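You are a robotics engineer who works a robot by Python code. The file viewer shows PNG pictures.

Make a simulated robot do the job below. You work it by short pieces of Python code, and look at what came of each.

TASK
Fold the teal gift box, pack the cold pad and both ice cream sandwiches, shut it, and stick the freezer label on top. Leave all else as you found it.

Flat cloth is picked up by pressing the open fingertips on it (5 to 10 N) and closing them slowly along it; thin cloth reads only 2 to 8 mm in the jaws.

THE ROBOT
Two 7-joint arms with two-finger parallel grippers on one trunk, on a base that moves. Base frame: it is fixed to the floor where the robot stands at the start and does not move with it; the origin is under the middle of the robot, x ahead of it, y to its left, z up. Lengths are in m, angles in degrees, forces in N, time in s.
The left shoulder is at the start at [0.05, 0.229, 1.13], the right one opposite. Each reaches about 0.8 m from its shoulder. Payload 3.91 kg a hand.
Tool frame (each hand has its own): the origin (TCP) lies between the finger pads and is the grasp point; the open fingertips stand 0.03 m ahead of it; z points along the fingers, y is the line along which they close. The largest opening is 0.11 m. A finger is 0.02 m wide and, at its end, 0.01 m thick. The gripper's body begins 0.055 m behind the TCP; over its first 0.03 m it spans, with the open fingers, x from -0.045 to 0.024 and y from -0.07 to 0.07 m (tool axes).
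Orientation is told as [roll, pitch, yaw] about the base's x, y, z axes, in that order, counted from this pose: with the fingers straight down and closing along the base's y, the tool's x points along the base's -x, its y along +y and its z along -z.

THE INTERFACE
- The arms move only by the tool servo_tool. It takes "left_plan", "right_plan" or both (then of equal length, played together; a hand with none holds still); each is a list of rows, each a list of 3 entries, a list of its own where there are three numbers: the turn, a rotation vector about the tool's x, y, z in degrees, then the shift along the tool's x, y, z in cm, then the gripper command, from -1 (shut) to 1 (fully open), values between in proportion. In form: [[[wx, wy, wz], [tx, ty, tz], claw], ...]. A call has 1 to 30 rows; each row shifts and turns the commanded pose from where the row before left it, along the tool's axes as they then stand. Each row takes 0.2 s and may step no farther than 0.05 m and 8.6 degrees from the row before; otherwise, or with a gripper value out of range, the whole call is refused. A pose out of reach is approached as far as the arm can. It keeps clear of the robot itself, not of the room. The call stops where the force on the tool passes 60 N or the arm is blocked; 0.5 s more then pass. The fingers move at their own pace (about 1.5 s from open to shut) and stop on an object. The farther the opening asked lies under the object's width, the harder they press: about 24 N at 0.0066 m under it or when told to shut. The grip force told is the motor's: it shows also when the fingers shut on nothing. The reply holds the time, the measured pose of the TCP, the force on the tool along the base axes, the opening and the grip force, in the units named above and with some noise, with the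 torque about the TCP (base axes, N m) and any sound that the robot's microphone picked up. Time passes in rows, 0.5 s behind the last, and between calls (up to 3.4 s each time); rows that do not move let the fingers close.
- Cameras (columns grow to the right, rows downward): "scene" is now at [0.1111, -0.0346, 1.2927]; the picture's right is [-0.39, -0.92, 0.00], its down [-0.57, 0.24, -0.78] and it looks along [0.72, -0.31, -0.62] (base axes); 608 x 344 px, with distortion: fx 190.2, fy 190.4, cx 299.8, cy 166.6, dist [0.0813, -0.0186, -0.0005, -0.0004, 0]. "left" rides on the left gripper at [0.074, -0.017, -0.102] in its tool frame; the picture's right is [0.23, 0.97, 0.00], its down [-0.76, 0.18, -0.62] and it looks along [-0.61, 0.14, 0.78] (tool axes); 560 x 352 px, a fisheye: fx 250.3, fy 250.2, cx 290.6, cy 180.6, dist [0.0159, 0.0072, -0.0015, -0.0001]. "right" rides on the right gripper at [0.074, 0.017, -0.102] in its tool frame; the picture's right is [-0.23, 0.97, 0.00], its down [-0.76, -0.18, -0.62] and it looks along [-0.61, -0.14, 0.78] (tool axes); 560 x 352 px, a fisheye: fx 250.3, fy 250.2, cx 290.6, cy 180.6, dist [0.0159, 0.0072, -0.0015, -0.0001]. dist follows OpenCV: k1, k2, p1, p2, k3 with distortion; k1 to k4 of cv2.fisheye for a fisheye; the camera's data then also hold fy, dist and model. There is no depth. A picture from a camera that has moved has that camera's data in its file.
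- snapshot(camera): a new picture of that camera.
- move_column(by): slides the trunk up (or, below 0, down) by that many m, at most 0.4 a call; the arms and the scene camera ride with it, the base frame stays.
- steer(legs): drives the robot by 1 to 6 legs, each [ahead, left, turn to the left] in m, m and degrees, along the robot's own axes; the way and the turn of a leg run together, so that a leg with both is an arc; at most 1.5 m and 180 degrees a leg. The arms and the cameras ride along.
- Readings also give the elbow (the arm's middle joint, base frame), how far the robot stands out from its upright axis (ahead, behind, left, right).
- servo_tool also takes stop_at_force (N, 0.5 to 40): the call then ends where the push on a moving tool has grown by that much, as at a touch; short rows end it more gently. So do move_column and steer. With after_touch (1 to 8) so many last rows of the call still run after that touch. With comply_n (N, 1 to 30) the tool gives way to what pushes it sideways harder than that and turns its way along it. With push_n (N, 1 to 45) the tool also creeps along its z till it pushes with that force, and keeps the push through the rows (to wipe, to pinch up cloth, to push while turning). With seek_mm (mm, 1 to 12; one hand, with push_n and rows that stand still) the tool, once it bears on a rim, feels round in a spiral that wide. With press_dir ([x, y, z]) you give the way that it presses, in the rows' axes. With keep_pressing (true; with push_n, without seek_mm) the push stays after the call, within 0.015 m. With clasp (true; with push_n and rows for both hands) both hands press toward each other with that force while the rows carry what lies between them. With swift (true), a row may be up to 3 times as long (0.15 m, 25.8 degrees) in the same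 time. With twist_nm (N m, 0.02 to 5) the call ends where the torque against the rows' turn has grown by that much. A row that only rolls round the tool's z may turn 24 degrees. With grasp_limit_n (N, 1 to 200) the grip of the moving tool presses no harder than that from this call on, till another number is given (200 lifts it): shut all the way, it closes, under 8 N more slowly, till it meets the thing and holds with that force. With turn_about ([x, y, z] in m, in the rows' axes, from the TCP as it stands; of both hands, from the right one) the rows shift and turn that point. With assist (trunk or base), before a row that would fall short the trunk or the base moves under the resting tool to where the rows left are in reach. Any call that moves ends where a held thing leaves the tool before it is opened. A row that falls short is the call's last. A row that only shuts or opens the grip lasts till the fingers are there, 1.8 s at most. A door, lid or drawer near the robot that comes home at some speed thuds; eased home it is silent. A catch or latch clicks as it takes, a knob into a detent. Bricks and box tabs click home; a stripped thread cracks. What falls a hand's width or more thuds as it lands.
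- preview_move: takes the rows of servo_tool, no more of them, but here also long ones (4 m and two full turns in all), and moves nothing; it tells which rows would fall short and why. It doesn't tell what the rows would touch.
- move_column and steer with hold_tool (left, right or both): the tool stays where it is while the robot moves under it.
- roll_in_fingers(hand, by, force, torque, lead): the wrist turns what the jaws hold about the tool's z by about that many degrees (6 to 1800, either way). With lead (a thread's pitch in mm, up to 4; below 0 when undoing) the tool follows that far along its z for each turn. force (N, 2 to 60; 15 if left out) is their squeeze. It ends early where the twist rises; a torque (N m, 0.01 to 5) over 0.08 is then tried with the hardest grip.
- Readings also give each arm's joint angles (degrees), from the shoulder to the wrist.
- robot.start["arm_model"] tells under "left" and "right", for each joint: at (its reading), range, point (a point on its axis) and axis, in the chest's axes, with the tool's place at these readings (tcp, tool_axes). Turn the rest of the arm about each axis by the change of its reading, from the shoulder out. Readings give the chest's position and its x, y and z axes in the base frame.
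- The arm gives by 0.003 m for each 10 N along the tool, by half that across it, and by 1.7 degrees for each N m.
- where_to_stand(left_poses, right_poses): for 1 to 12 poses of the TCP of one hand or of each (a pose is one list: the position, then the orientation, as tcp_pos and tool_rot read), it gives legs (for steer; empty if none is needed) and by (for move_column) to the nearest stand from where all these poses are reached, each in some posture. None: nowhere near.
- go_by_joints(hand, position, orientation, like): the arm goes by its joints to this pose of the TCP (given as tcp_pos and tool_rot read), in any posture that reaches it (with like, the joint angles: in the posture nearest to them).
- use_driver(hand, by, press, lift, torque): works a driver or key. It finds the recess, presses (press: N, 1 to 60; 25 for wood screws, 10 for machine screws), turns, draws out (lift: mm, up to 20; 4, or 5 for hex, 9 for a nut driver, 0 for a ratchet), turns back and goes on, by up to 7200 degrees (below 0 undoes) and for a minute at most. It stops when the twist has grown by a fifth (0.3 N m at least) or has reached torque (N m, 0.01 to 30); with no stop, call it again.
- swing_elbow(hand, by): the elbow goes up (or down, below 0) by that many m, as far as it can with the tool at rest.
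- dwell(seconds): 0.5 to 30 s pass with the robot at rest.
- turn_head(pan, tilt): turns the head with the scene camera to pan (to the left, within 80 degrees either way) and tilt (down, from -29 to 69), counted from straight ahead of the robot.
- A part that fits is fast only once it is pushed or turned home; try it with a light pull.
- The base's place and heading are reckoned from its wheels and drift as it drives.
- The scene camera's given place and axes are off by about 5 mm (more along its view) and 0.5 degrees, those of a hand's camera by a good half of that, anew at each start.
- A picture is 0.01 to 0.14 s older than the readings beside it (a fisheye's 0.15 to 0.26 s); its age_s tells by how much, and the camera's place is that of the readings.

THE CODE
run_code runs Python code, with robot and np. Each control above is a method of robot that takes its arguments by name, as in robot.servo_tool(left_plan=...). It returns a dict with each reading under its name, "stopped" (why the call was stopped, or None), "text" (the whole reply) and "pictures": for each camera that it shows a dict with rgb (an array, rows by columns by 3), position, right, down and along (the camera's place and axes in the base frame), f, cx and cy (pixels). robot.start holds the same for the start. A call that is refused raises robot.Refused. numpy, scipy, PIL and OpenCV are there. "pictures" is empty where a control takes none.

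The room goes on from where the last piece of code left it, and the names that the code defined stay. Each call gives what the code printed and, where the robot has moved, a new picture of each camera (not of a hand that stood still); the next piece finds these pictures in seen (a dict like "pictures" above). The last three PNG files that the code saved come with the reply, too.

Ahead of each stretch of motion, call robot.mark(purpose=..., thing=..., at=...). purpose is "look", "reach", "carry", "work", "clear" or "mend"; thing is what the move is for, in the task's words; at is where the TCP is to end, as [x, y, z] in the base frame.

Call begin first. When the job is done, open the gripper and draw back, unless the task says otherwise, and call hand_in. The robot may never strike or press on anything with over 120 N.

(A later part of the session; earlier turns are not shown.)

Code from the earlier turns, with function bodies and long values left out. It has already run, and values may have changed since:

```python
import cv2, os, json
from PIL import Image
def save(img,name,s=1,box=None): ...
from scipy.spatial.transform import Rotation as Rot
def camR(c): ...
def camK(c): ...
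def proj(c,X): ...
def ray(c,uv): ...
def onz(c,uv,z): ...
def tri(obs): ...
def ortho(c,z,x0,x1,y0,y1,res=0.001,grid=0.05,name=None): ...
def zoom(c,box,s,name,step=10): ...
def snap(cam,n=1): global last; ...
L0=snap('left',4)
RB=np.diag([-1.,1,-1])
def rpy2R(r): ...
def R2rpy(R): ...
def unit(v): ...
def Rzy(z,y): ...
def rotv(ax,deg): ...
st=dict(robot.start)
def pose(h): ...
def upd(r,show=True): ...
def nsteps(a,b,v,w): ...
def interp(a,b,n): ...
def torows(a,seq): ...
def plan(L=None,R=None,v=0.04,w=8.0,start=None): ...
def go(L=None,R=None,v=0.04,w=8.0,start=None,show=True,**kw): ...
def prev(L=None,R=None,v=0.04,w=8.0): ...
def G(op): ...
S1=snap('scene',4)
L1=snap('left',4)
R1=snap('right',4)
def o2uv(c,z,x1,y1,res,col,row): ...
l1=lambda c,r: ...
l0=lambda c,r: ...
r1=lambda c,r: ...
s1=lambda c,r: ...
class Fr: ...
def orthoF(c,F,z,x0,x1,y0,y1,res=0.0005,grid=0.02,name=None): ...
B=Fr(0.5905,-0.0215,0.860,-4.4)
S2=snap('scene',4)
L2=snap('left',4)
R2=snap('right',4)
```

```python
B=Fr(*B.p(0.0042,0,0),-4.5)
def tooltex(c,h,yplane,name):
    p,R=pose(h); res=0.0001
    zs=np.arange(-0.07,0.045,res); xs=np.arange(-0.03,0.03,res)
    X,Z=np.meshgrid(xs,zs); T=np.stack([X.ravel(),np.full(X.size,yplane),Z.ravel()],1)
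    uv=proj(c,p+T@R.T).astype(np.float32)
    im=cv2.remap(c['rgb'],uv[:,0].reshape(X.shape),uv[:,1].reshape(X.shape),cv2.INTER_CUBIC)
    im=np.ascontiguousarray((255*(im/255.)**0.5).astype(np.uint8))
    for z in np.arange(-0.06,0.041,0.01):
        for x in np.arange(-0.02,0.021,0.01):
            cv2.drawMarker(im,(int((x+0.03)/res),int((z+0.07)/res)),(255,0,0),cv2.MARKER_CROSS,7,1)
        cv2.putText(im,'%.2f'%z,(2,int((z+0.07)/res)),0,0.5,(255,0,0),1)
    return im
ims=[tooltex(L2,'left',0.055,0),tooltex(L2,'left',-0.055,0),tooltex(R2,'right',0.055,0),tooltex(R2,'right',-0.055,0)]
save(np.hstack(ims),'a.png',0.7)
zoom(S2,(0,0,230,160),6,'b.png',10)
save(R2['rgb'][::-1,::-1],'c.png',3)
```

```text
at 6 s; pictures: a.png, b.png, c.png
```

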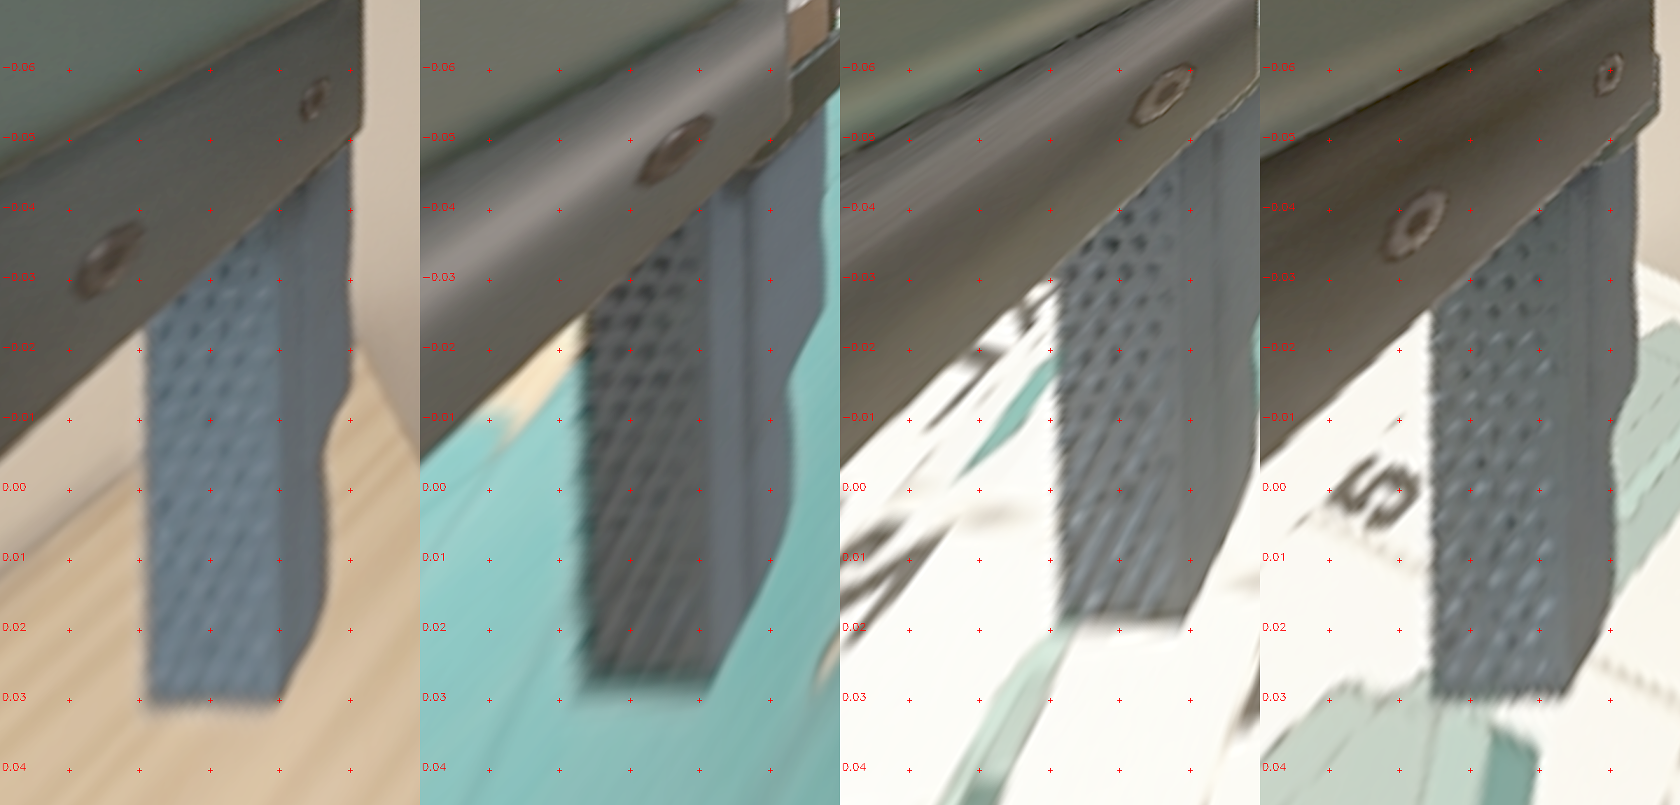

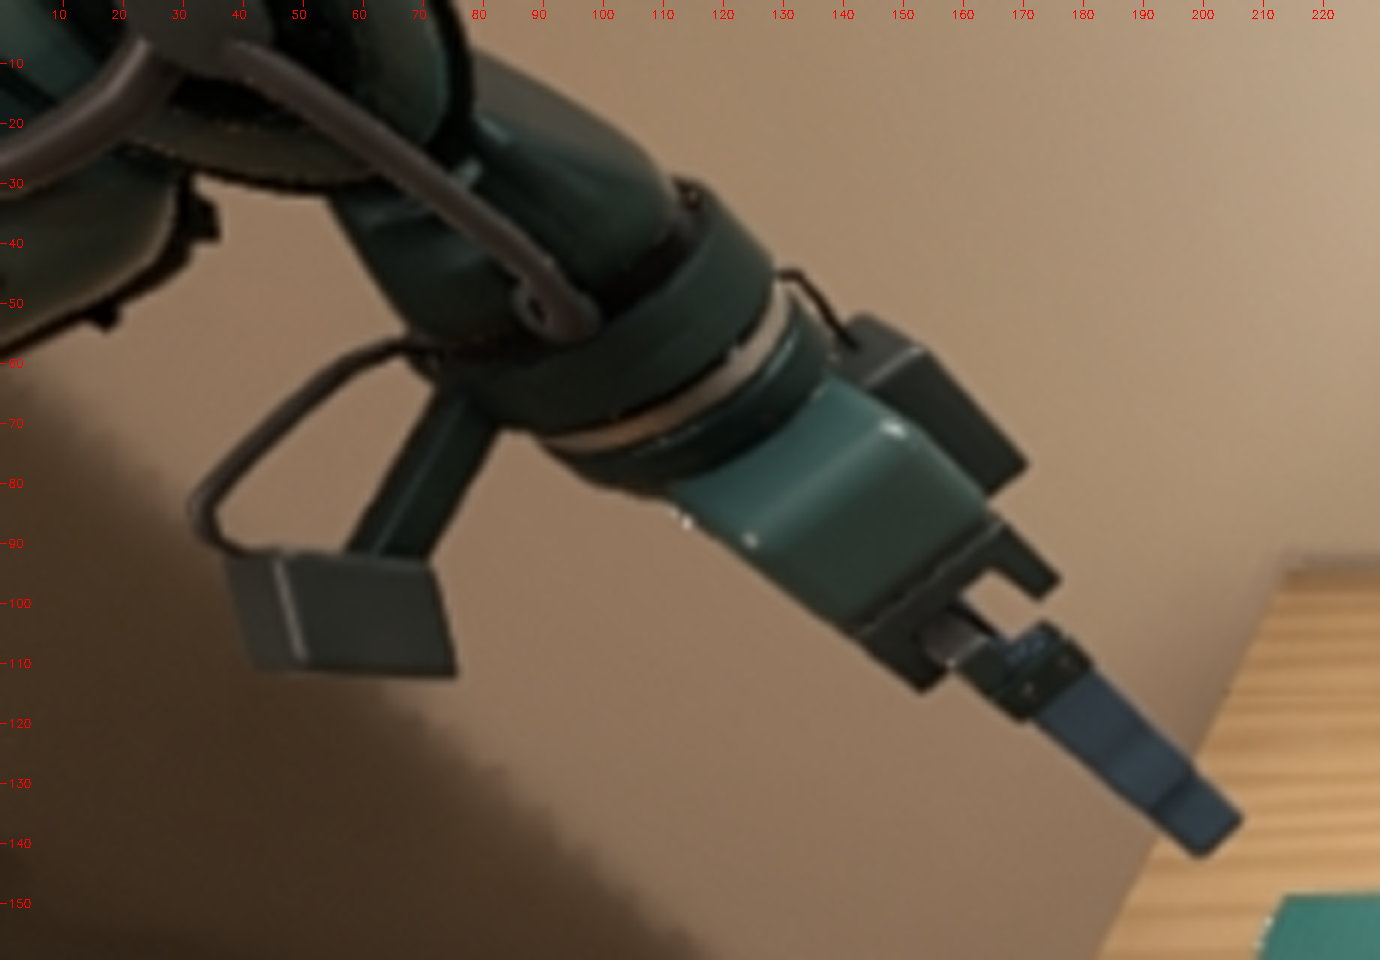

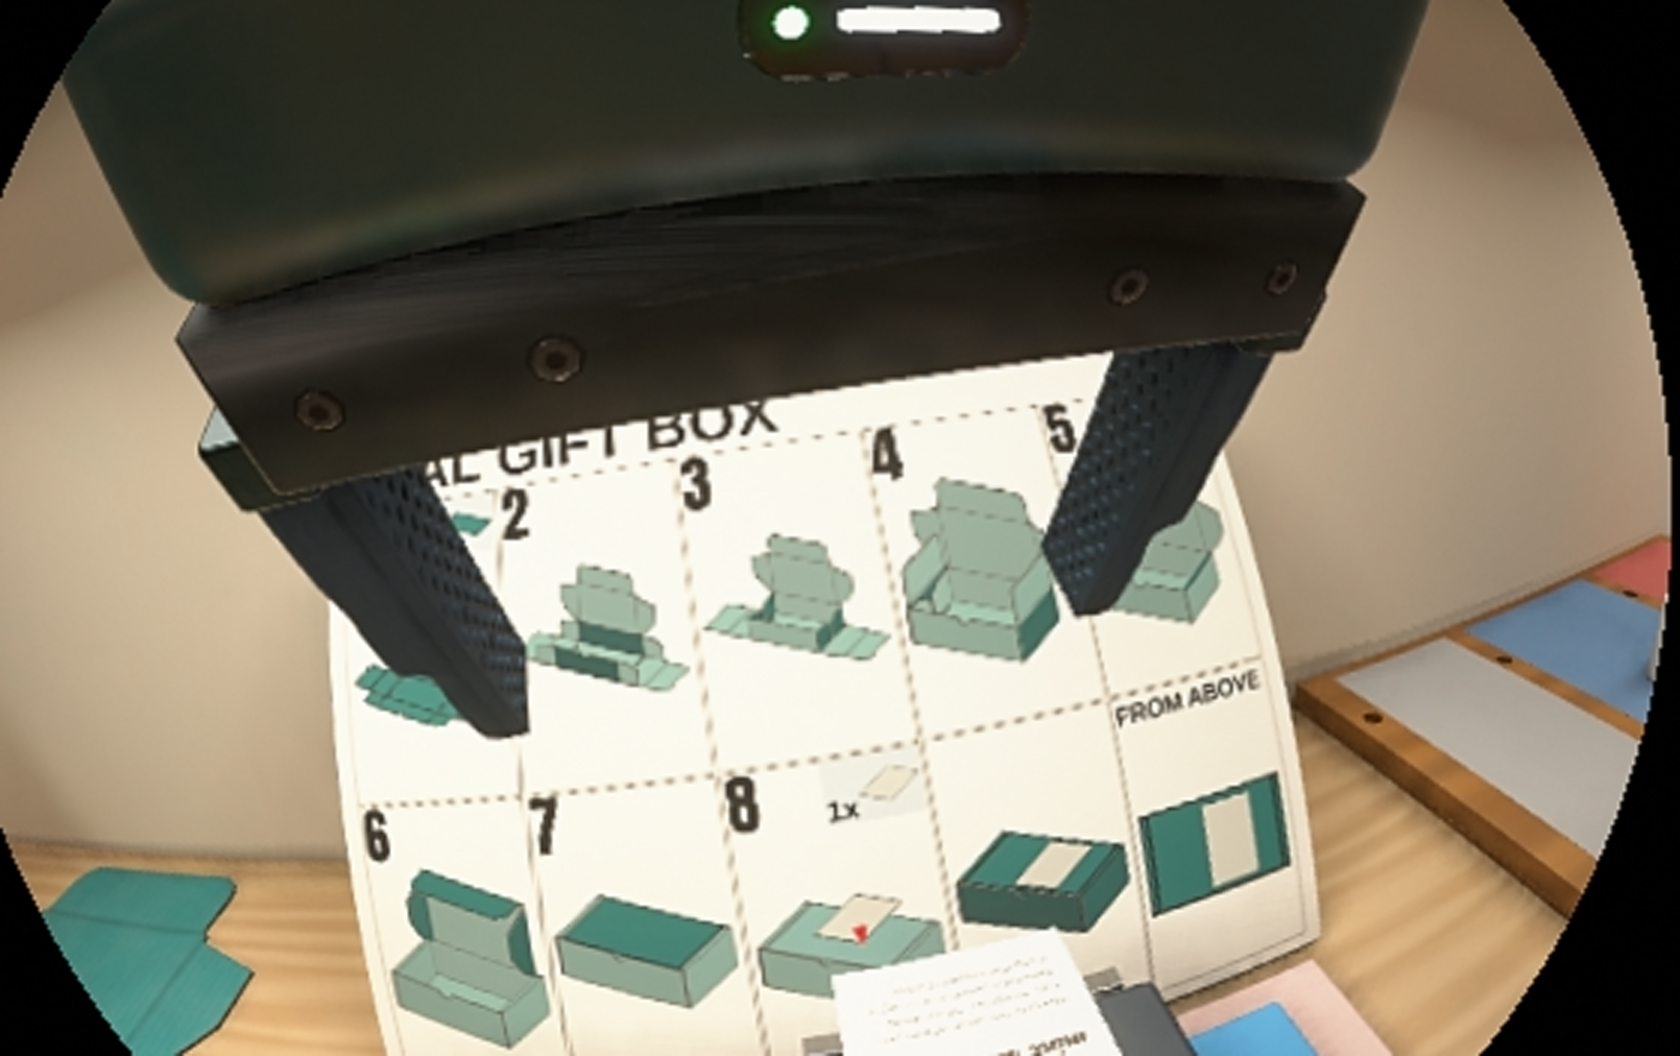

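```python
W2,L2_,HH=0.066,0.108,0.067
PAN={}
def addp(n,par,poly,hp=None,ax=None): PAN[n]=(par,np.array([[x,y,0] for x,y in poly],float),None if hp is None else np.array([hp[0],hp[1],0.]),None if ax is None else np.array(ax,float))
addp('base',None,[(-W2,-L2_),(W2,-L2_),(W2,L2_),(-W2,L2_)])
addp('front','base',[(-W2,-.105),(-W2,.105),(-.133,.105),(-.133,-.105)],(-W2,0),(0,1,0))
addp('back','base',[(W2,-.105),(W2,.105),(.132,.105),(.132,-.105)],(W2,0),(0,-1,0))
addp('lid','back',[(.132,-.096),(.132,.096),(.259,.096),(.259,-.096)],(.132,0),(0,-1,0))
addp('tuck','lid',[(.259,-.092),(.259,.092),(.296,.092),(.312,.087),(.320,.072),(.320,-.072),(.312,-.087),(.296,-.092)],(.259,0),(0,-1,0))
for s,n in((1,'L'),(-1,'R')):
    for f,m,par in((-1,'f','front'),(1,'b','back')):
        addp('ear'+m+n,par,[(f*.068,s*.105),(f*.068,s*.167),(f*.115,s*.167),(f*.129,s*.14),(f*.130,s*.105)],(0,s*.105),(s,0,0))
    addp('dust'+n,'lid',[(.134,s*.096),(.140,s*.115),(.156,s*.136),(.185,s*.156),(.231,s*.156),(.252,s*.096)],(0,s*.096),(s,0,0))
    addp('out'+n,'base',[(-.067,s*.108),(.067,s*.108),(.067,s*.175),(-.067,s*.175)],(0,s*.108),(s,0,0))
    addp('rim'+n,'out'+n,[(-.064,s*.175),(.064,s*.175),(.064,s*.182),(-.064,s*.182)],(0,s*.175),(s,0,0))
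    addp('in'+n,'rim'+n,[(-.064,s*.182),(.064,s*.182),(.061,s*.248),(-.061,s*.248)],(0,s*.182),(s,0,0))
def xf(n,A,X):
    X=np.atleast_2d(np.array(X,float))
    while PAN[n][0] is not None:
        par,_,hp,ax=PAN[n]; X=(X-hp)@rotv(ax,A.get(n,0)).T+hp; n=par
    return X
def polyW(n,A,F): return F.o+xf(n,A,PAN[n][1])@F.R.T
def overlay(c,A,F,name,box=None,s=3,only=None,gamma=1.0):
    H,Wd=c['rgb'].shape[:2]; box=box or(0,0,Wd,H)
    a=np.ascontiguousarray(cv2.resize(c['rgb'][box[1]:box[3],box[0]:box[2]],None,fx=s,fy=s,interpolation=cv2.INTER_CUBIC))
    a=np.ascontiguousarray((255*(a/255.)**gamma).astype(np.uint8))
    for n in PAN:
        if only is not None and n not in only: continue
        Pw=polyW(n,A,F); pts=np.vstack([np.linspace(Pw[i],Pw[(i+1)%len(Pw)],8) for i in range(len(Pw))])
        uv=(proj(c,pts)-box[:2]+.5)*s-.5
        cv2.polylines(a,[np.round(uv*4).astype(np.int32)],True,(255,40,40),1,cv2.LINE_AA,2)
    for u in range((box[0]//20+1)*20,box[2],20):
        x=int((u-box[0]+.5)*s); cv2.line(a,(x,0),(x,6),(255,255,0),1); cv2.putText(a,str(u),(x-12,18),0,0.38,(255,255,0),1)
    for v in range((box[1]//20+1)*20,box[3],20):
        y=int((v-box[1]+.5)*s); cv2.line(a,(0,y),(6,y),(255,255,0),1); cv2.putText(a,str(v),(8,y+4),0,0.38,(255,255,0),1)
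    Image.fromarray(a).save(name)
def ori(yaw,fwd=0,left=0,F=None):
    # fingers lean forward (+x) by fwd and to the left (+y) by left, in the box frame
    F=F or B
    return F.R@rotv([0,1,0],-fwd)@rotv([1,0,0],left)@rotv([0,0,1],yaw)@RB
def at(pB,R,tp=(0,0,0.03),g=None,F=None):
    F=F or B
    return (F.p(pB)-R@np.array(tp,float),R,g)
def tipB(h,tp=(0,0,0.03),F=None):
    F=F or B; p,R=pose(h); return F.inv(p+R@np.array(tp,float))
RLh=ori(0,0,-15); RRf=ori(90,2.5,0)
print('far/near tip dz',(RRf@np.array([0,-0.11,0]))[2])
Lw=[at((0.02,0.15,0.10),ori(-15,5,-10),g=-1),at((0.012,0.04,0.02),RLh,g=-1)]
Rw=[at((-0.05,-0.25,0.13),ori(55,15,0),g=1),at((-0.139,-0.08,0.02),RRf,(0,0.055,0.03),g=1)]
r=prev(Lw,Rw)
overlay(S2,{},B,'a.png',(180,80,420,230),6)
```

```text
far/near tip dz 0.004798132610186959
14 right hand would fall short: row 6, 7, 8, 9, 10, 11, 12, 13, 14 (row 6: the arm would meet the robot's body; short by 0.01 m and 2.0 degrees; another posture of the arm reaches the last pose; with assist the robot looks for a place from which the rows are in reach)
at 6 s; pictures: scene, a.png
```

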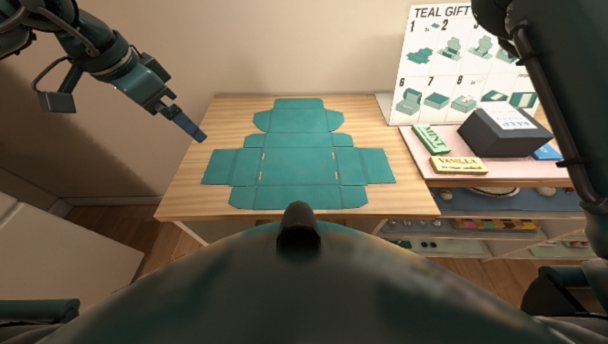

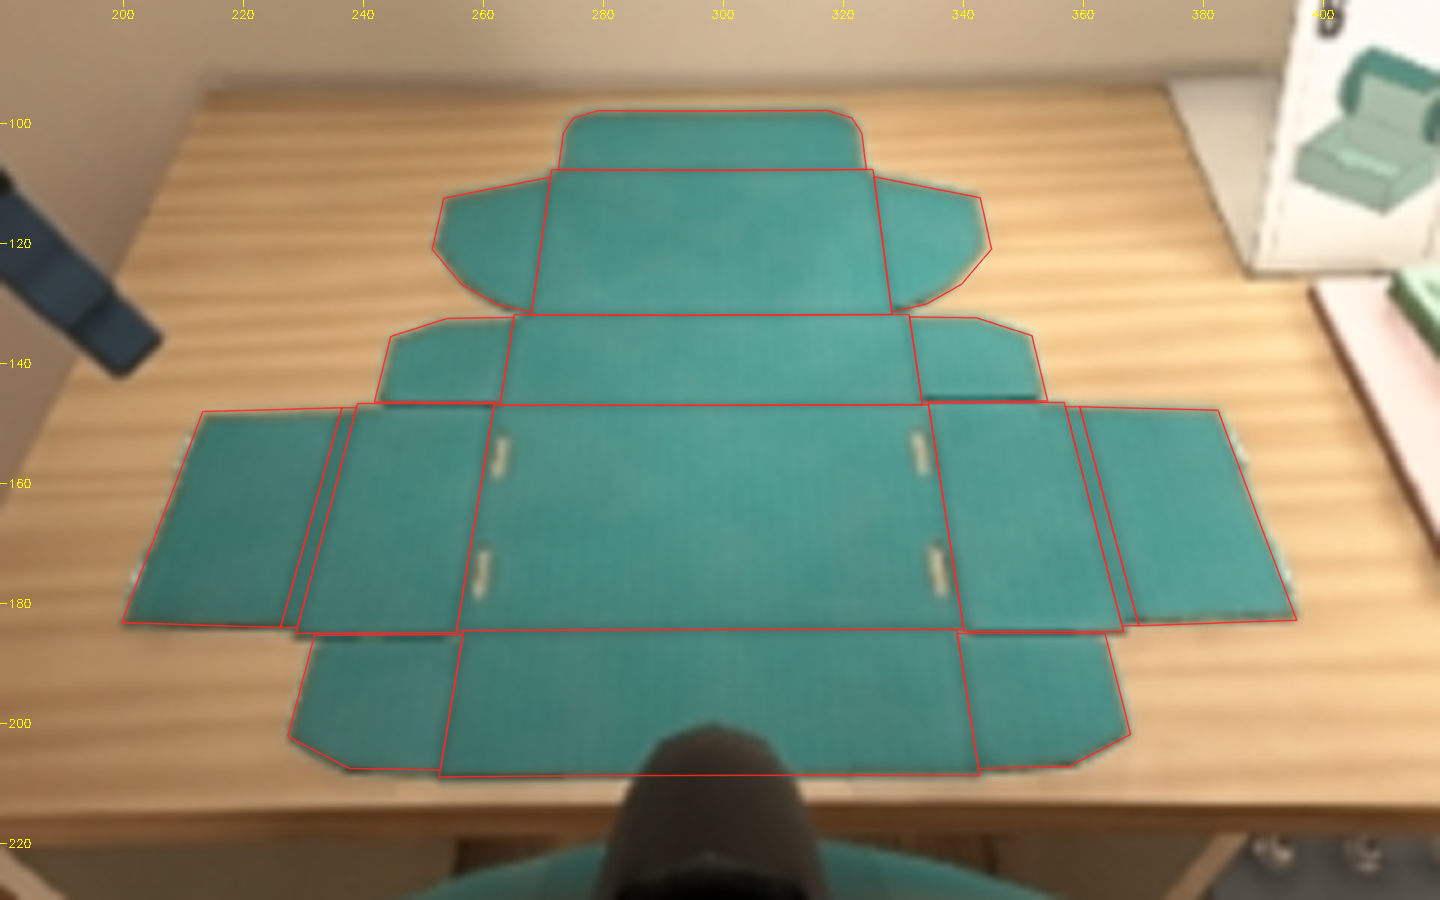

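```python
from scipy.optimize import least_squares
AM=robot.start['arm_model']
def fk(h,q):
    m=AM[h]; R=np.eye(3); t=np.zeros(3); pts=[]
    for i in range(7):
        p=np.array(m['point'][i]); pts.append(R@p+t)
        Ri=rotv(m['axis'][i],q[i]-m['at'][i]); t=t+R@(p-Ri@p); R=R@Ri
    C=np.array(st['chest axes']).T; c=np.array(st['chest position'])
    return c+C@(R@np.array(m['tcp'])+t),C@R@np.array(m['tool_axes']).T,[c+C@p for p in pts]
def ik(h,p,R,q0,elb=None,wq=0.0002):
    rg=np.array(AM[h]['range']); q0=np.clip(np.array(q0,float),rg[:,0]+1,rg[:,1]-1)
    def f(q):
        a,b,pts=fk(h,q); e=np.r_[(a-p)*10,Rot.from_matrix(b@R.T).as_rotvec()*2,(q-q0)*wq]
        if elb is not None: e=np.r_[e,(pts[3][2]-elb)*1.0]
        return e
    s=least_squares(f,q0,bounds=(rg[:,0],rg[:,1])); a,b,pts=fk(h,s.x)
    return s.x,np.linalg.norm(a-p),np.degrees(Rot.from_matrix(b@R.T).magnitude()),pts[3]
for h in('left','right'):
    a,b,pts=fk(h,st[h+'_joint angles']); print(a-pose(h)[0],R2rpy(b),pts[3],st[h+'_elbow'],st[h+'_joint angles'])
for e in(1.05,1.1,1.15,1.2):
    print(e,'R',*ik('right',Rw[1][0],Rw[1][1],[90,50,70,110,80,90,110],e))
    print(e,'L',*ik('left',Lw[1][0],Lw[1][1],st['left_joint angles'],e))
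```

```text
[-0.0006  0.0013 -0.0013] [  0.0851 -15.0505 -44.7117] [0.4015 0.4902 1.1358] [0.4035, 0.4919, 1.1338] [90.0, 63.9, -71.6, 118.6, -85.1, 91.6, -164.8]
[-0.0011  0.0012 -0.0011] [  0.0846 -37.9672   0.4655] [ 0.4807 -0.2365  1.2397] [0.4819, -0.2358, 1.2419] [110.9, -5.5, 91.6, 85.1, 107.1, 88.6, 95.5]
1.05 R [170.     147.     133.8486 144.     164.      82.363  144.6931] 0.12033954026779849 40.072148847124225 [ 0.1454 -0.3769  0.8634]
1.05 L [  72.3153   30.0567  -74.3617  100.63    -98.2292   85.1535 -112.3589] 4.722510035465451e-06 0.0022887397144105625 [0.5036 0.3502 1.0502]
1.1 R [170.     147.     133.8495 144.     164.      82.3631 144.6923] 0.1203378271733598 40.07257134235006 [ 0.1454 -0.3769  0.8634]
1.1 L [  83.7036   31.5142  -88.7448  100.6298  -90.1843   74.9908 -111.6004] 5.584383613931237e-06 0.002247089466526515 [0.5108 0.3561 1.0998]
1.15 R [170.     147.     133.8501 144.     164.      82.3624 144.6927] 0.12033473622922394 40.07333335968928 [ 0.1454 -0.3769  0.8634]
1.15 L [  95.0584   30.5049 -103.0555  100.6303  -81.8415   64.9354 -112.3443] 6.8833533641656625e-06 0.002167480874527912 [0.5136 0.3514 1.1494]
1.2 R [170.     147.     133.851  144.     164.      82.3626 144.6917] 0.12033335918883355 40.07367317307133 [ 0.1454 -0.3769  0.8634]
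1.2 L [ 105.9833   26.9895 -117.1341  100.6317  -72.0221   54.695  -115.0878] 8.616407699335806e-06 0.0020048296837981046 [0.5119 0.3358 1.1989]
at 6 s; pictures: none, as the robot has not moved
```

```python
rng=np.random.default_rng(0)
def iks(h,p,R,elb,n=25):
    rg=np.array(AM[h]['range']); out=[]
    for i in range(n):
        q0=rng.uniform(rg[:,0],rg[:,1]); q0[:4]=[90,30,-80 if h=='left' else 80,100]
        q,e,ea,el=ik(h,p,R,q0,elb,wq=1e-6)
        if e<1e-3 and ea<0.3 and not any(np.abs(q-o[0]).max()<5 for o in out): out.append((q,el))
    return out
for e in(1.08,1.15):
    for q,el in iks('right',Rw[1][0],Rw[1][1],e): print(e,q.round(0),el)
```

```text
1.08 [ 79.  32. -84. 122.  80. -95.  -1.] [ 0.4477 -0.3903  1.08  ]
1.15 [  95.   31. -101.  122.   87.  -81.    1.] [ 0.4531 -0.3881  1.15  ]
at 6 s; pictures: none, as the robot has not moved
```

```python
q0=np.array(st['right_joint angles'])
def showpath(h,q0,q1,n=10):
    for t in np.linspace(0,1,n+1):
        a,b,pts=fk(h,q0+(q1-q0)*t); print('  %.1f'%t,'tip',a+0.03*b[:,2],'z',b[:,2].round(2),'wrist',pts[5],'elbow',pts[3])
tgt=at((-0.06,-0.17,0.16),ori(90,15,10))
print(tgt[0],R2rpy(tgt[1]))
for q,el in iks('right',tgt[0],tgt[1],1.1,30):
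    print(q.round(0),el); showpath('right',q0,q)
```

```text
[ 0.5135 -0.1912  1.0485] [-15.2207  -9.6559  88.113 ]
[  78.   53.  -54.  131.   90. -101.  -17.] [ 0.3697 -0.4753  1.1   ]
  0.0 tip [ 0.6646 -0.5312  1.085 ] z [ 0.62  0.01 -0.79] wrist [ 0.5292 -0.5327  1.2584] elbow [ 0.4807 -0.2365  1.2397]
  0.1 tip [ 0.553  -0.6864  1.1459] z [ 0.43 -0.58 -0.69] wrist [ 0.4574 -0.5592  1.2977] elbow [ 0.4819 -0.2678  1.2276]
  0.2 tip [ 0.4061 -0.7623  1.2648] z [ 0.05 -0.94 -0.35] wrist [ 0.3948 -0.5563  1.3412] elbow [ 0.4801 -0.2973  1.2144]
  0.3 tip [ 0.2759 -0.7326  1.4156] z [-0.34 -0.93  0.15] wrist [ 0.3496 -0.5278  1.3834] elbow [ 0.4754 -0.3251  1.2003]
  0.4 tip [ 0.2097 -0.6067  1.5542] z [-0.53 -0.57  0.62] wrist [ 0.3269 -0.4802  1.4176] elbow [ 0.4681 -0.351   1.1857]
  0.5 tip [ 0.2281 -0.4256  1.6336] z [-0.45 -0.02  0.89] wrist [ 0.3274 -0.4217  1.4373] elbow [ 0.4584 -0.3752  1.1706]
  0.6 tip [ 0.3164 -0.2459  1.622 ] z [-0.14  0.52  0.84] wrist [ 0.3477 -0.361   1.4371] elbow [ 0.4462 -0.3979  1.1554]
  0.7 tip [ 0.4317 -0.1184  1.5173] z [0.23 0.85 0.47] wrist [ 0.3807 -0.3059  1.4141] elbow [ 0.4314 -0.4192  1.1402]
  0.8 tip [ 0.5235 -0.0708  1.3487] z [ 0.48  0.87 -0.09] wrist [ 0.4172 -0.2624  1.3688] elbow [ 0.4138 -0.4392  1.1256]
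  0.9 tip [ 0.5558 -0.1019  1.1661] z [ 0.49  0.6  -0.63] wrist [ 0.4473 -0.2337  1.3049] elbow [ 0.3933 -0.458   1.112 ]
  1.0 tip [ 0.5215 -0.1866  1.02  ] z [ 0.27  0.15 -0.95] wrist [ 0.4627 -0.2203  1.2293] elbow [ 0.3697 -0.4753  1.1   ]
[-66. 121.  86. 131. -81.  80. 162.] [ 0.3322 -0.4905  1.2002]
  0.0 tip [ 0.6646 -0.5312  1.085 ] z [ 0.62  0.01 -0.79] wrist [ 0.5292 -0.5327  1.2584] elbow [ 0.4807 -0.2365  1.2397]
  0.1 tip [ 0.4552 -0.6081  0.9202] z [ 0.02 -0.02 -1.  ] wrist [ 0.4502 -0.6038  1.1401] elbow [ 0.4896 -0.3057  1.1462]
  0.2 tip [ 0.2105 -0.61    0.9015] z [-0.55  0.14 -0.82] wrist [ 0.3321 -0.6417  1.0821] elbow [ 0.4557 -0.3686  1.0581]
  0.3 tip [ 0.034  -0.5535  1.0117] z [-0.82  0.43 -0.38] wrist [ 0.2146 -0.6482  1.0943] elbow [ 0.3877 -0.4228  0.996 ]
  0.4 tip [-0.0149 -0.4667  1.1759] z [-0.68  0.73  0.06] wrist [ 0.135  -0.6273  1.1636] elbow [ 0.3037 -0.4668  0.9733]
  0.5 tip [ 0.057  -0.3779  1.3089] z [-0.27  0.94  0.22] wrist [ 0.1158 -0.5841  1.2595] elbow [ 0.2258 -0.4998  0.9926]
  0.6 tip [ 0.195  -0.3076  1.3596] z [0.16 0.98 0.07] wrist [ 0.1588 -0.5242  1.3452] elbow [ 0.1745 -0.5217  1.0449]
  0.7 tip [ 0.3363 -0.2631  1.3258] z [ 0.41  0.86 -0.29] wrist [ 0.2456 -0.4529  1.3904] elbow [ 0.1629 -0.5321  1.1124]
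  0.8 tip [ 0.4421 -0.2386  1.2377] z [ 0.44  0.62 -0.65] wrist [ 0.3453 -0.3753  1.3804] elbow [ 0.1931 -0.5308  1.1729]
  0.9 tip [ 0.5026 -0.2191  1.1288] z [ 0.35  0.35 -0.87] wrist [ 0.4253 -0.2963  1.3197] elbow [ 0.2556 -0.5171  1.2063]
  1.0 tip [ 0.5214 -0.1869  1.0199] z [ 0.27  0.15 -0.95] wrist [ 0.4624 -0.221   1.2291] elbow [ 0.3322 -0.4905  1.2002]
at 6 s; pictures: none, as the robot has not moved
```

```python
def prevq(L=None,R=None,v=0.3,w=60):
    rows,cur,seq=plan(L,R,v,w)
    r=robot.preview_move(**{h+'_plan':rows[h] for h in rows}); return r['text']
fin=at((-0.147,-0.085,0.03),ori(180),g=-1)
for pv,zv in [((0.62,-0.38,1.10),(1,0.1,-0.3)),((0.60,-0.33,1.10),(0.9,0.4,-0.3)),((0.62,-0.30,1.05),(0.8,0.3,-0.5)),((0.62,-0.35,1.2),(1,0.2,0.1)),((0.65,-0.25,1.1),(0.9,0.4,-0.1))]:
    for roll in(60,100,140):
        z=unit(zv); Rv=rotv(z,-roll)@Rzy(z,(0,1,0))
        print(pv,zv,roll,prevq(R=[(pv,Rv),at((-0.10,-0.12,0.10),ori(180,25)),fin])[:170])
```

```text
(0.62, -0.38, 1.1) (1, 0.1, -0.3) 60 right hand would fall short: row 4, 5, 6 (row 4: the arm would meet the robot's body; short by 0.078 m and 30.0 degrees; another posture of the arm reaches the last pose;
(0.62, -0.38, 1.1) (1, 0.1, -0.3) 100 right hand would fall short: row 3, 4, 5 (row 3: the arm would meet the robot's body; short by 0.051 m and 14.0 degrees; another posture of the arm reaches the last pose;
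(0.62, -0.38, 1.1) (1, 0.1, -0.3) 140 right hand would fall short: row 4, 5, 6 (row 4: the arm would meet the robot's body; short by 0.077 m and 14.0 degrees; another posture of the arm reaches the last pose;
(0.6, -0.33, 1.1) (0.9, 0.4, -0.3) 60 right hand would fall short: row 3, 4, 5 (row 3: the arm would meet the robot's body; short by 0.024 m and 11.0 degrees; another posture of the arm reaches the last pose;
(0.6, -0.33, 1.1) (0.9, 0.4, -0.3) 100 right hand would fall short: row 3, 4, 5 (row 3: the arm would meet the robot's body; short by 0.037 m and 11.0 degrees; another posture of the arm reaches the last pose;
(0.6, -0.33, 1.1) (0.9, 0.4, -0.3) 140 right hand would fall short: row 4, 5 (row 4: the arm would meet the robot's body; short by 0.186 m and 41.0 degrees; another posture of the arm reaches the last pose; wi
(0.62, -0.3, 1.05) (0.8, 0.3, -0.5) 60 right hand would fall short: row 3, 4, 5 (row 3: the arm would meet the robot's body; short by 0.07 m and 35.0 degrees; another posture of the arm reaches the last pose; 
(0.62, -0.3, 1.05) (0.8, 0.3, -0.5) 100 right hand would fall short: row 3, 4, 5 (row 3: the arm would meet the robot's body; short by 0.081 m and 28.0 degrees; another posture of the arm reaches the last pose;
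(0.62, -0.3, 1.05) (0.8, 0.3, -0.5) 140 right hand would fall short: row 4, 5 (row 4: the arm would meet the robot's body; short by 0.202 m and 43.0 degrees; another posture of the arm reaches the last pose; wi
(0.62, -0.35, 1.2) (1, 0.2, 0.1) 60 right hand would fall short: row 4, 5, 6 (row 4: the arm would meet the robot's body; short by 0.089 m and 33.0 degrees; another posture of the arm reaches the last pose;
(0.62, -0.35, 1.2) (1, 0.2, 0.1) 100 right hand would fall short: row 3, 4, 5 (row 3: the arm would meet the robot's body; short by 0.082 m and 23.0 degrees; another posture of the arm reaches the last pose;
(0.62, -0.35, 1.2) (1, 0.2, 0.1) 140 right hand would fall short: row 4, 5, 6 (row 4: the arm would meet the robot's body; short by 0.113 m and 26.0 degrees; another posture of the arm reaches the last pose;
(0.65, -0.25, 1.1) (0.9, 0.4, -0.1) 60 right hand would fall short: row 2, 3, 4, 5 (row 2: the arm would meet the robot's body; short by 0.021 m and 6.0 degrees; another posture of the arm reaches the last pos
(0.65, -0.25, 1.1) (0.9, 0.4, -0.1) 100 right hand would fall short: row 2, 3, 4, 5 (row 2: the arm would meet the robot's body; short by 0.028 m and 11.0 degrees; another posture of the arm reaches the last po
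(0.65, -0.25, 1.1) (0.9, 0.4, -0.1) 140 right hand would fall short: row 3, 4, 5, 6 (row 3: the arm would meet the robot's body; short by 0.039 m and 21.0 degrees; another posture of the arm reaches the last po
at 6 s; pictures: scene
```

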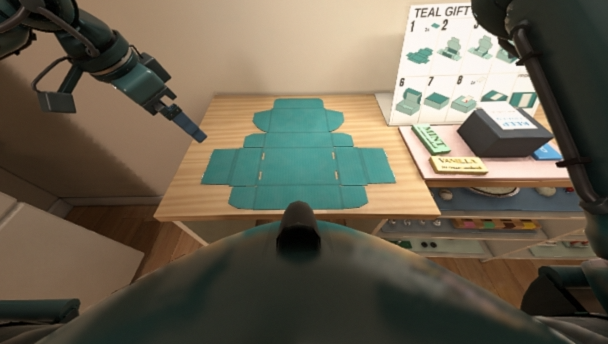

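```python
from scipy.optimize import minimize
fin=at((-0.12,-0.12,0.12),ori(180,15,5),g=-1)
sols=iks('right',fin[0],fin[1],1.08,30)
for q,el in sols: print(q.round(0),el)
def pathcost(qs,verbose=False):
    c=0;prevp=None
    for qa,qb in zip(qs[:-1],qs[1:]):
        pa=fk('right',qa)[0];pb=fk('right',qb)[0];dev=0
        for t in np.linspace(0,1,7):
            a,b,pts=fk('right',qa+(qb-qa)*t); tip=a+0.03*b[:,2]
            if prevp is not None: c+=np.linalg.norm(tip-prevp)
            prevp=tip; u=unit(pb-pa); d=np.linalg.norm((a-pa)-u*np.clip((a-pa)@u,0,np.linalg.norm(pb-pa))); dev=max(dev,d)
            c+=20*max(0,tip[0]-0.67)+20*max(0,0.97-tip[2])+20*max(0,0.93-pts[3][2])+20*max(0,0.42-pts[5][0])+20*max(0,pts[5][1]+0.13)+20*max(0,min(pa[2],pb[2])-0.03-a[2])
        c+=10*max(0,dev-0.13)+np.abs(qb-qa).max()/400
        if verbose: print('dev',dev)
    return c
for q1,el in sols:
    if q1[0]<0: continue
    qm=(q0+q1)/2; qm[0]=45
    s=minimize(lambda x:pathcost([q0,x,q1]),qm,method='Powell',bounds=[(a+8,b-8) for a,b in AM['right']['range']],options=dict(maxfev=900,xtol=0.5,ftol=1e-3))
    print(q1.round(0),s.x.round(0),pathcost([q0,s.x,q1],True)); showpath('right',q0,s.x,5); showpath('right',s.x,q1,5)
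```

```text
[ 76.  39. -60. 142. -96. 108.  95.] [ 0.4211 -0.4255  1.08  ]
[  76.   39.  -60.  142.   84. -108.  -85.] [ 0.4211 -0.4255  1.08  ]
dev 0.1295981690731355
dev 0.13040353149040143
[ 76.  39. -60. 142. -96. 108.  95.] [ 52. -14.  -3.  53.  -6. 107.  68.] 1.8655719595269251
  0.0 tip [ 0.6646 -0.5312  1.085 ] z [ 0.62  0.01 -0.79] wrist [ 0.5292 -0.5327  1.2584] elbow [ 0.4807 -0.2365  1.2397]
  0.2 tip [ 0.5864 -0.5641  1.0772] z [ 0.06 -0.29 -0.95] wrist [ 0.5728 -0.4995  1.2871] elbow [ 0.4964 -0.2275  1.184 ]
  0.4 tip [ 0.534  -0.562   1.1385] z [-0.47 -0.59 -0.66] wrist [ 0.6367 -0.4327  1.2839] elbow [ 0.5011 -0.2157  1.1259]
  0.6 tip [ 0.5397 -0.4905  1.2238] z [-0.73 -0.68 -0.05] wrist [ 0.7005 -0.3408  1.2356] elbow [ 0.4941 -0.2012  1.0673]
  0.8 tip [ 0.5884 -0.3415  1.2617] z [-0.69 -0.48  0.54] wrist [ 0.7401 -0.2357  1.1427] elbow [ 0.4749 -0.1846  1.0105]
  1.0 tip [ 0.6196 -0.1461  1.2049] z [-0.53 -0.07  0.85] wrist [ 0.7357 -0.1302  1.0187] elbow [ 0.4434 -0.1667  0.9581]
  0.0 tip [ 0.6196 -0.1461  1.2049] z [-0.53 -0.07  0.85] wrist [ 0.7357 -0.1302  1.0187] elbow [ 0.4434 -0.1667  0.9581]
  0.2 tip [ 0.5312 -0.0791  1.2338] z [-0.8   0.39  0.45] wrist [ 0.7081 -0.1649  1.1351] elbow [ 0.46   -0.2213  0.9749]
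  0.4 tip [ 0.4726 -0.0306  1.1788] z [-0.78  0.61 -0.15] wrist [ 0.6445 -0.1637  1.2128] elbow [ 0.4669 -0.2761  0.9978]
  0.6 tip [ 0.455  -0.0298  1.0918] z [-0.5   0.54 -0.68] wrist [ 0.5657 -0.1477  1.2409] elbow [ 0.463  -0.3295  1.0246]
  0.8 tip [ 0.4611 -0.0718  1.019 ] z [-0.11  0.3  -0.95] wrist [ 0.4856 -0.1379  1.2274] elbow [ 0.4477 -0.3798  1.0528]
  1.0 tip [ 0.4656 -0.132   0.98  ] z [ 0.26  0.07 -0.96] wrist [ 0.4076 -0.1467  1.1917] elbow [ 0.4211 -0.4255  1.08  ]
dev 0.3156875876915933
dev 0.12992032034380002
[  76.   39.  -60.  142.   84. -108.  -85.] [ 45.  15.  -3.  94. 128. -52. -28.] 4.202810074843066
  0.0 tip [ 0.6646 -0.5312  1.085 ] z [ 0.62  0.01 -0.79] wrist [ 0.5292 -0.5327  1.2584] elbow [ 0.4807 -0.2365  1.2397]
  0.2 tip [ 0.5882 -0.7031  1.1434] z [ 0.38 -0.72 -0.58] wrist [ 0.5037 -0.5447  1.2705] elbow [ 0.4955 -0.2591  1.1766]
  0.4 tip [ 0.5385 -0.7399  1.3054] z [ 0.13 -0.99  0.09] wrist [ 0.5089 -0.5228  1.2857] elbow [ 0.4957 -0.2784  1.1109]
  0.6 tip [ 0.5787 -0.6117  1.4468] z [ 0.16 -0.63  0.76] wrist [ 0.5438 -0.4725  1.28  ] elbow [ 0.4811 -0.2947  1.0458]
  0.8 tip [ 0.6601 -0.3792  1.4412] z [0.31 0.1  0.94] wrist [ 0.5917 -0.4022  1.2333] elbow [ 0.4517 -0.3084  0.9843]
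  1.0 tip [ 0.6683 -0.1559  1.2768] z [0.2  0.75 0.63] wrist [ 0.6242 -0.3217  1.1391] elbow [ 0.4081 -0.3202  0.9301]
  0.0 tip [ 0.6683 -0.1559  1.2768] z [0.2  0.75 0.63] wrist [ 0.6242 -0.3217  1.1391] elbow [ 0.4081 -0.3202  0.9301]
  0.2 tip [ 0.5881 -0.055   1.2478] z [-0.01  0.97  0.23] wrist [ 0.5909 -0.269   1.197 ] elbow [ 0.4216 -0.3428  0.9598]
  0.4 tip [ 0.526  -0.0069  1.1726] z [-0.1   0.97 -0.24] wrist [ 0.5472 -0.2192  1.226 ] elbow [ 0.4297 -0.3647  0.9905]
  0.6 tip [ 0.4891 -0.0132  1.0866] z [-0.05  0.76 -0.65] wrist [ 0.4997 -0.1798  1.2299] elbow [ 0.4323 -0.3858  1.0214]
  0.8 tip [ 0.4725 -0.0613  1.0177] z [ 0.09  0.43 -0.9 ] wrist [ 0.4526 -0.1552  1.2157] elbow [ 0.4293 -0.406   1.0516]
  1.0 tip [ 0.4656 -0.132   0.98  ] z [ 0.26  0.07 -0.96] wrist [ 0.4076 -0.1466  1.1917] elbow [ 0.4211 -0.4255  1.08  ]
at 6 s; pictures: none, as the robot has not moved
```

```python
fin=at((-0.13,-0.11,0.11),ori(180,0,0),g=-1)
q1,e,ea,el=ik('right',fin[0],fin[1],[76,39,-60,130,-96,100,90],1.09,wq=1e-6); print(q1.round(0),e,ea,el)
s=minimize(lambda x:pathcost([q0,x,q1]),[52,-10,-3,56,-6,105,68],method='Powell',bounds=[(a+12,b-12) for a,b in AM['right']['range']],options=dict(maxfev=900,xtol=0.5,ftol=1e-3))
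qm=s.x; print(qm.round(0),pathcost([q0,qm,q1],True)); showpath('right',q0,qm,5); showpath('right',qm,q1,5)
```

```text
[ 80.  35. -66. 131. -85. 109.  95.] 4.666843818190577e-11 1.7194337461086835e-08 [ 0.4399 -0.4043  1.09  ]
code19:4: OptimizeWarning: Initial guess is not within the specified bounds
  s=minimize(lambda x:pathcost([q0,x,q1]),[52,-10,-3,56,-6,105,68],method='Powell',bounds=[(a+12,b-12) for a,b in AM['right']['range']],options=dict(maxfev=900,xtol=0.5,ftol=1e-3))
dev 0.12994564199320435
dev 0.14409402303889282
[ 46.  -9.  -2.  52.  -7. 103.  19.] 2.1551329103543253
  0.0 tip [ 0.6646 -0.5312  1.085 ] z [ 0.62  0.01 -0.79] wrist [ 0.5292 -0.5327  1.2584] elbow [ 0.4807 -0.2365  1.2397]
  0.2 tip [ 0.5797 -0.5738  1.0682] z [ 0.04 -0.3  -0.95] wrist [ 0.5717 -0.5073  1.2778] elbow [ 0.4972 -0.2336  1.178 ]
  0.4 tip [ 0.5236 -0.5798  1.1268] z [-0.51 -0.59 -0.62] wrist [ 0.636  -0.45    1.2643] elbow [ 0.5008 -0.2276  1.1137]
  0.6 tip [ 0.5363 -0.5146  1.2105] z [-0.75 -0.66  0.03] wrist [ 0.7008 -0.3687  1.2032] elbow [ 0.4906 -0.2188  1.0491]
  0.8 tip [ 0.6019 -0.369   1.2385] z [-0.62 -0.43  0.65] wrist [ 0.7389 -0.2746  1.0945] elbow [ 0.4662 -0.2076  0.987 ]
  1.0 tip [ 0.648  -0.1736  1.1589] z [-0.36  0.03  0.93] wrist [ 0.7271 -0.18    0.9537] elbow [ 0.4276 -0.1948  0.9307]
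  0.0 tip [ 0.648  -0.1736  1.1589] z [-0.36  0.03  0.93] wrist [ 0.7271 -0.18    0.9537] elbow [ 0.4276 -0.1948  0.9307]
  0.2 tip [ 0.5653 -0.0919  1.2093] z [-0.69  0.45  0.57] wrist [ 0.7168 -0.1902  1.0836] elbow [ 0.4484 -0.2387  0.9569]
  0.4 tip [ 0.4956 -0.0335  1.1729] z [-0.78  0.62 -0.01] wrist [ 0.6677 -0.1704  1.1755] elbow [ 0.4609 -0.2823  0.9882]
  0.6 tip [ 0.4601 -0.0235  1.0946] z [-0.63  0.53 -0.56] wrist [ 0.5993 -0.141   1.2179] elbow [ 0.4639 -0.325   1.0224]
  0.8 tip [ 0.4533 -0.0595  1.0189] z [-0.33  0.28 -0.9 ] wrist [ 0.5268 -0.1209  1.2169] elbow [ 0.4569 -0.3659  1.0571]
  1.0 tip [ 0.4565 -0.1213  0.97  ] z [ 0. -0. -1.] wrist [ 0.4565 -0.1212  1.19  ] elbow [ 0.4399 -0.4043  1.09  ]
at 6 s; pictures: none, as the robot has not moved
```

```python
qm=np.array([57,-10,-3,52,-6,106,78.])
print(pathcost([q0,qm,q1],True)); showpath('right',q0,qm,5); showpath('right',qm,q1,5)
pm,Rm,_=fk('right',qm)
robot.mark(purpose='reach',thing='teal gift box, front wall',at=fin[0].round(3).tolist())
try:
    r=upd(robot.go_by_joints(hand='right',position=pm.tolist(),orientation=R2rpy(Rm).tolist(),like=qm.tolist())); print(st['right_joint angles'])
    if not r['stopped'] and np.abs(np.array(st['right_joint angles'])-qm).max()<30:
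        r=upd(robot.go_by_joints(hand='right',position=fin[0].tolist(),orientation=R2rpy(fin[1]).tolist(),like=q1.tolist())); print(st['right_joint angles'])
except robot.Refused as e: print('refused',e)
```

```text
dev 0.15238433848551936
dev 0.13429880327723456
2.3532792528902844
  0.0 tip [ 0.6646 -0.5312  1.085 ] z [ 0.62  0.01 -0.79] wrist [ 0.5292 -0.5327  1.2584] elbow [ 0.4807 -0.2365  1.2397]
  0.2 tip [ 0.5835 -0.57    1.0848] z [ 0.08 -0.3  -0.95] wrist [ 0.5667 -0.5047  1.2942] elbow [ 0.4952 -0.2319  1.1899]
  0.4 tip [ 0.5256 -0.5724  1.1534] z [-0.46 -0.58 -0.67] wrist [ 0.626  -0.4439  1.3011] elbow [ 0.5011 -0.2245  1.1377]
  0.6 tip [ 0.5259 -0.5042  1.2478] z [-0.75 -0.66 -0.07] wrist [ 0.6905 -0.3592  1.2644] elbow [ 0.4978 -0.2147  1.0844]
  0.8 tip [ 0.576  -0.3578  1.295 ] z [-0.74 -0.43  0.52] wrist [ 0.7383 -0.2624  1.1812] elbow [ 0.4846 -0.203   1.0312]
  1.0 tip [ 0.6213 -0.1654  1.2402] z [-0.58  0.    0.81] wrist [ 0.7494 -0.1662  1.0613] elbow [ 0.4609 -0.1898  0.9801]
  0.0 tip [ 0.6213 -0.1654  1.2402] z [-0.58  0.    0.81] wrist [ 0.7494 -0.1662  1.0613] elbow [ 0.4609 -0.1898  0.9801]
  0.2 tip [ 0.5386 -0.0884  1.2585] z [-0.81  0.41  0.42] wrist [ 0.7163 -0.1783  1.1651] elbow [ 0.4722 -0.2344  0.9988]
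  0.4 tip [ 0.4813 -0.0336  1.2016] z [-0.8   0.58 -0.13] wrist [ 0.658  -0.1616  1.2293] elbow [ 0.4761 -0.2789  1.0206]
  0.6 tip [ 0.4574 -0.0252  1.1116] z [-0.6   0.5  -0.62] wrist [ 0.5903 -0.1356  1.2478] elbow [ 0.4722 -0.3226  1.044 ]
  0.8 tip [ 0.4553 -0.0609  1.0276] z [-0.31  0.26 -0.92] wrist [ 0.5226 -0.1187  1.2289] elbow [ 0.4601 -0.3647  1.0677]
  1.0 tip [ 0.4565 -0.1213  0.97  ] z [ 0. -0. -1.] wrist [ 0.4565 -0.1212  1.19  ] elbow [ 0.4399 -0.4043  1.09  ]
refused it found no way there; nothing moved
at 6 s; pictures: scene
```

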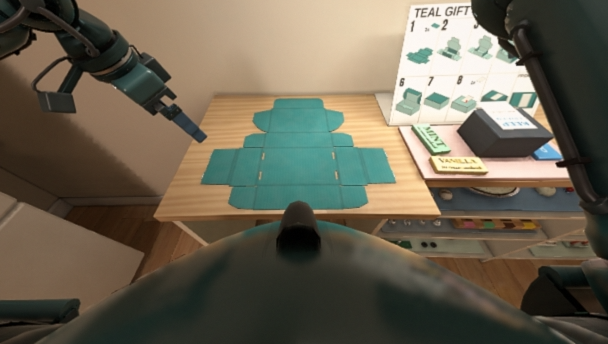

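```python
try:
    r=upd(robot.go_by_joints(hand='right',position=fin[0].tolist(),orientation=R2rpy(fin[1]).tolist(),like=q1.tolist())); print(st['right_joint angles'])
except robot.Refused as e: print('refused',e)
```

```text
t 11.7 stopped: None
  left [0.5964, 0.2147, 1.0388] [0.1, -15.2, -44.7] F [-0.6, -0.2, 0.6] T [-0.02, 0.02, -0.01] op 0.1099 0.1
  right [0.4581, -0.1221, 0.9989] [-0.1, 0.0, 175.3] F [0.7, -0.7, -0.6] T [0.0, 0.0, 0.02] op 0.1099 0.0
[85.5, 36.1, -71.4, 130.5, -82.4, 104.3, 94.8]
at 12 s; pictures: scene, right
```

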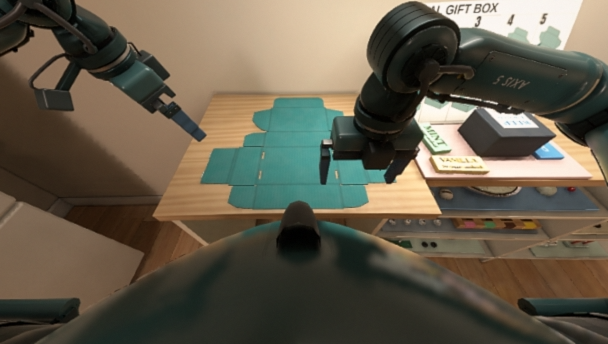

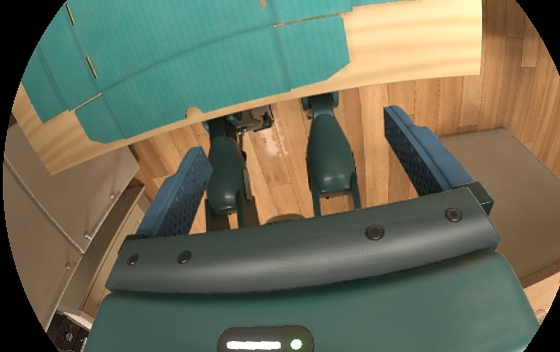

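```python
R3=snap('right',3); S3=snap('scene',3)
orthoF(R3,B,0,-0.17,0.0,-0.26,0.12,0.00025,name='a.png')
RLh=ori(0,0,-15); RRf=ori(180)
robot.mark(purpose='reach',thing='teal gift box, base and front wall',at=at((-0.137,-0.08,0.01),RRf,(0.01,0,0.03))[0].round(3).tolist())
Lw=[at((0.02,0.13,0.07),ori(-10,3,-12),g=-1),at((0.008,0.07,0.012),RLh,g=-1)]
Rw=[at((-0.135,-0.09,0.05),RRf,(0.01,0,0.03),g=-1),at((-0.137,-0.08,0.008),RRf,(0.01,0,0.03),g=-1)]
print(prevq(Lw,Rw,0.04,8))
r=go(Lw,Rw,v=0.03)
print(tipB('left'),tipB('right',(0.01,0,0.03)),st['left_joint angles'],st['right_joint angles'])
```

```text
every row is in reach
t 13.8 stopped: None
  left [0.607, 0.0533, 0.902] [-15.0, 0.2, -4.5] F [-0.9, -0.2, 0.0] T [0.02, -0.02, 0.05] op 0.0 16.5
  right [0.439, -0.0876, 0.8973] [0.4, 0.1, 175.8] F [0.5, 0.5, 0.1] T [-0.03, 0.0, 0.04] op 0.0001 18.8
   {"left joints allow a turn about the tool's z of": [50.0, -290.0], "right joints allow a turn about the tool's z of": [70.0, -270.0]}
[0.0063 0.0681 0.013 ] [-0.14   -0.0779  0.0073] [77.2, 36.5, -82.1, 103.7, -93.7, 78.9, -114.1] [77.6, 31.1, -87.9, 131.6, -100.8, 94.1, 99.7]
at 14 s; pictures: scene, right, left, a.png
```

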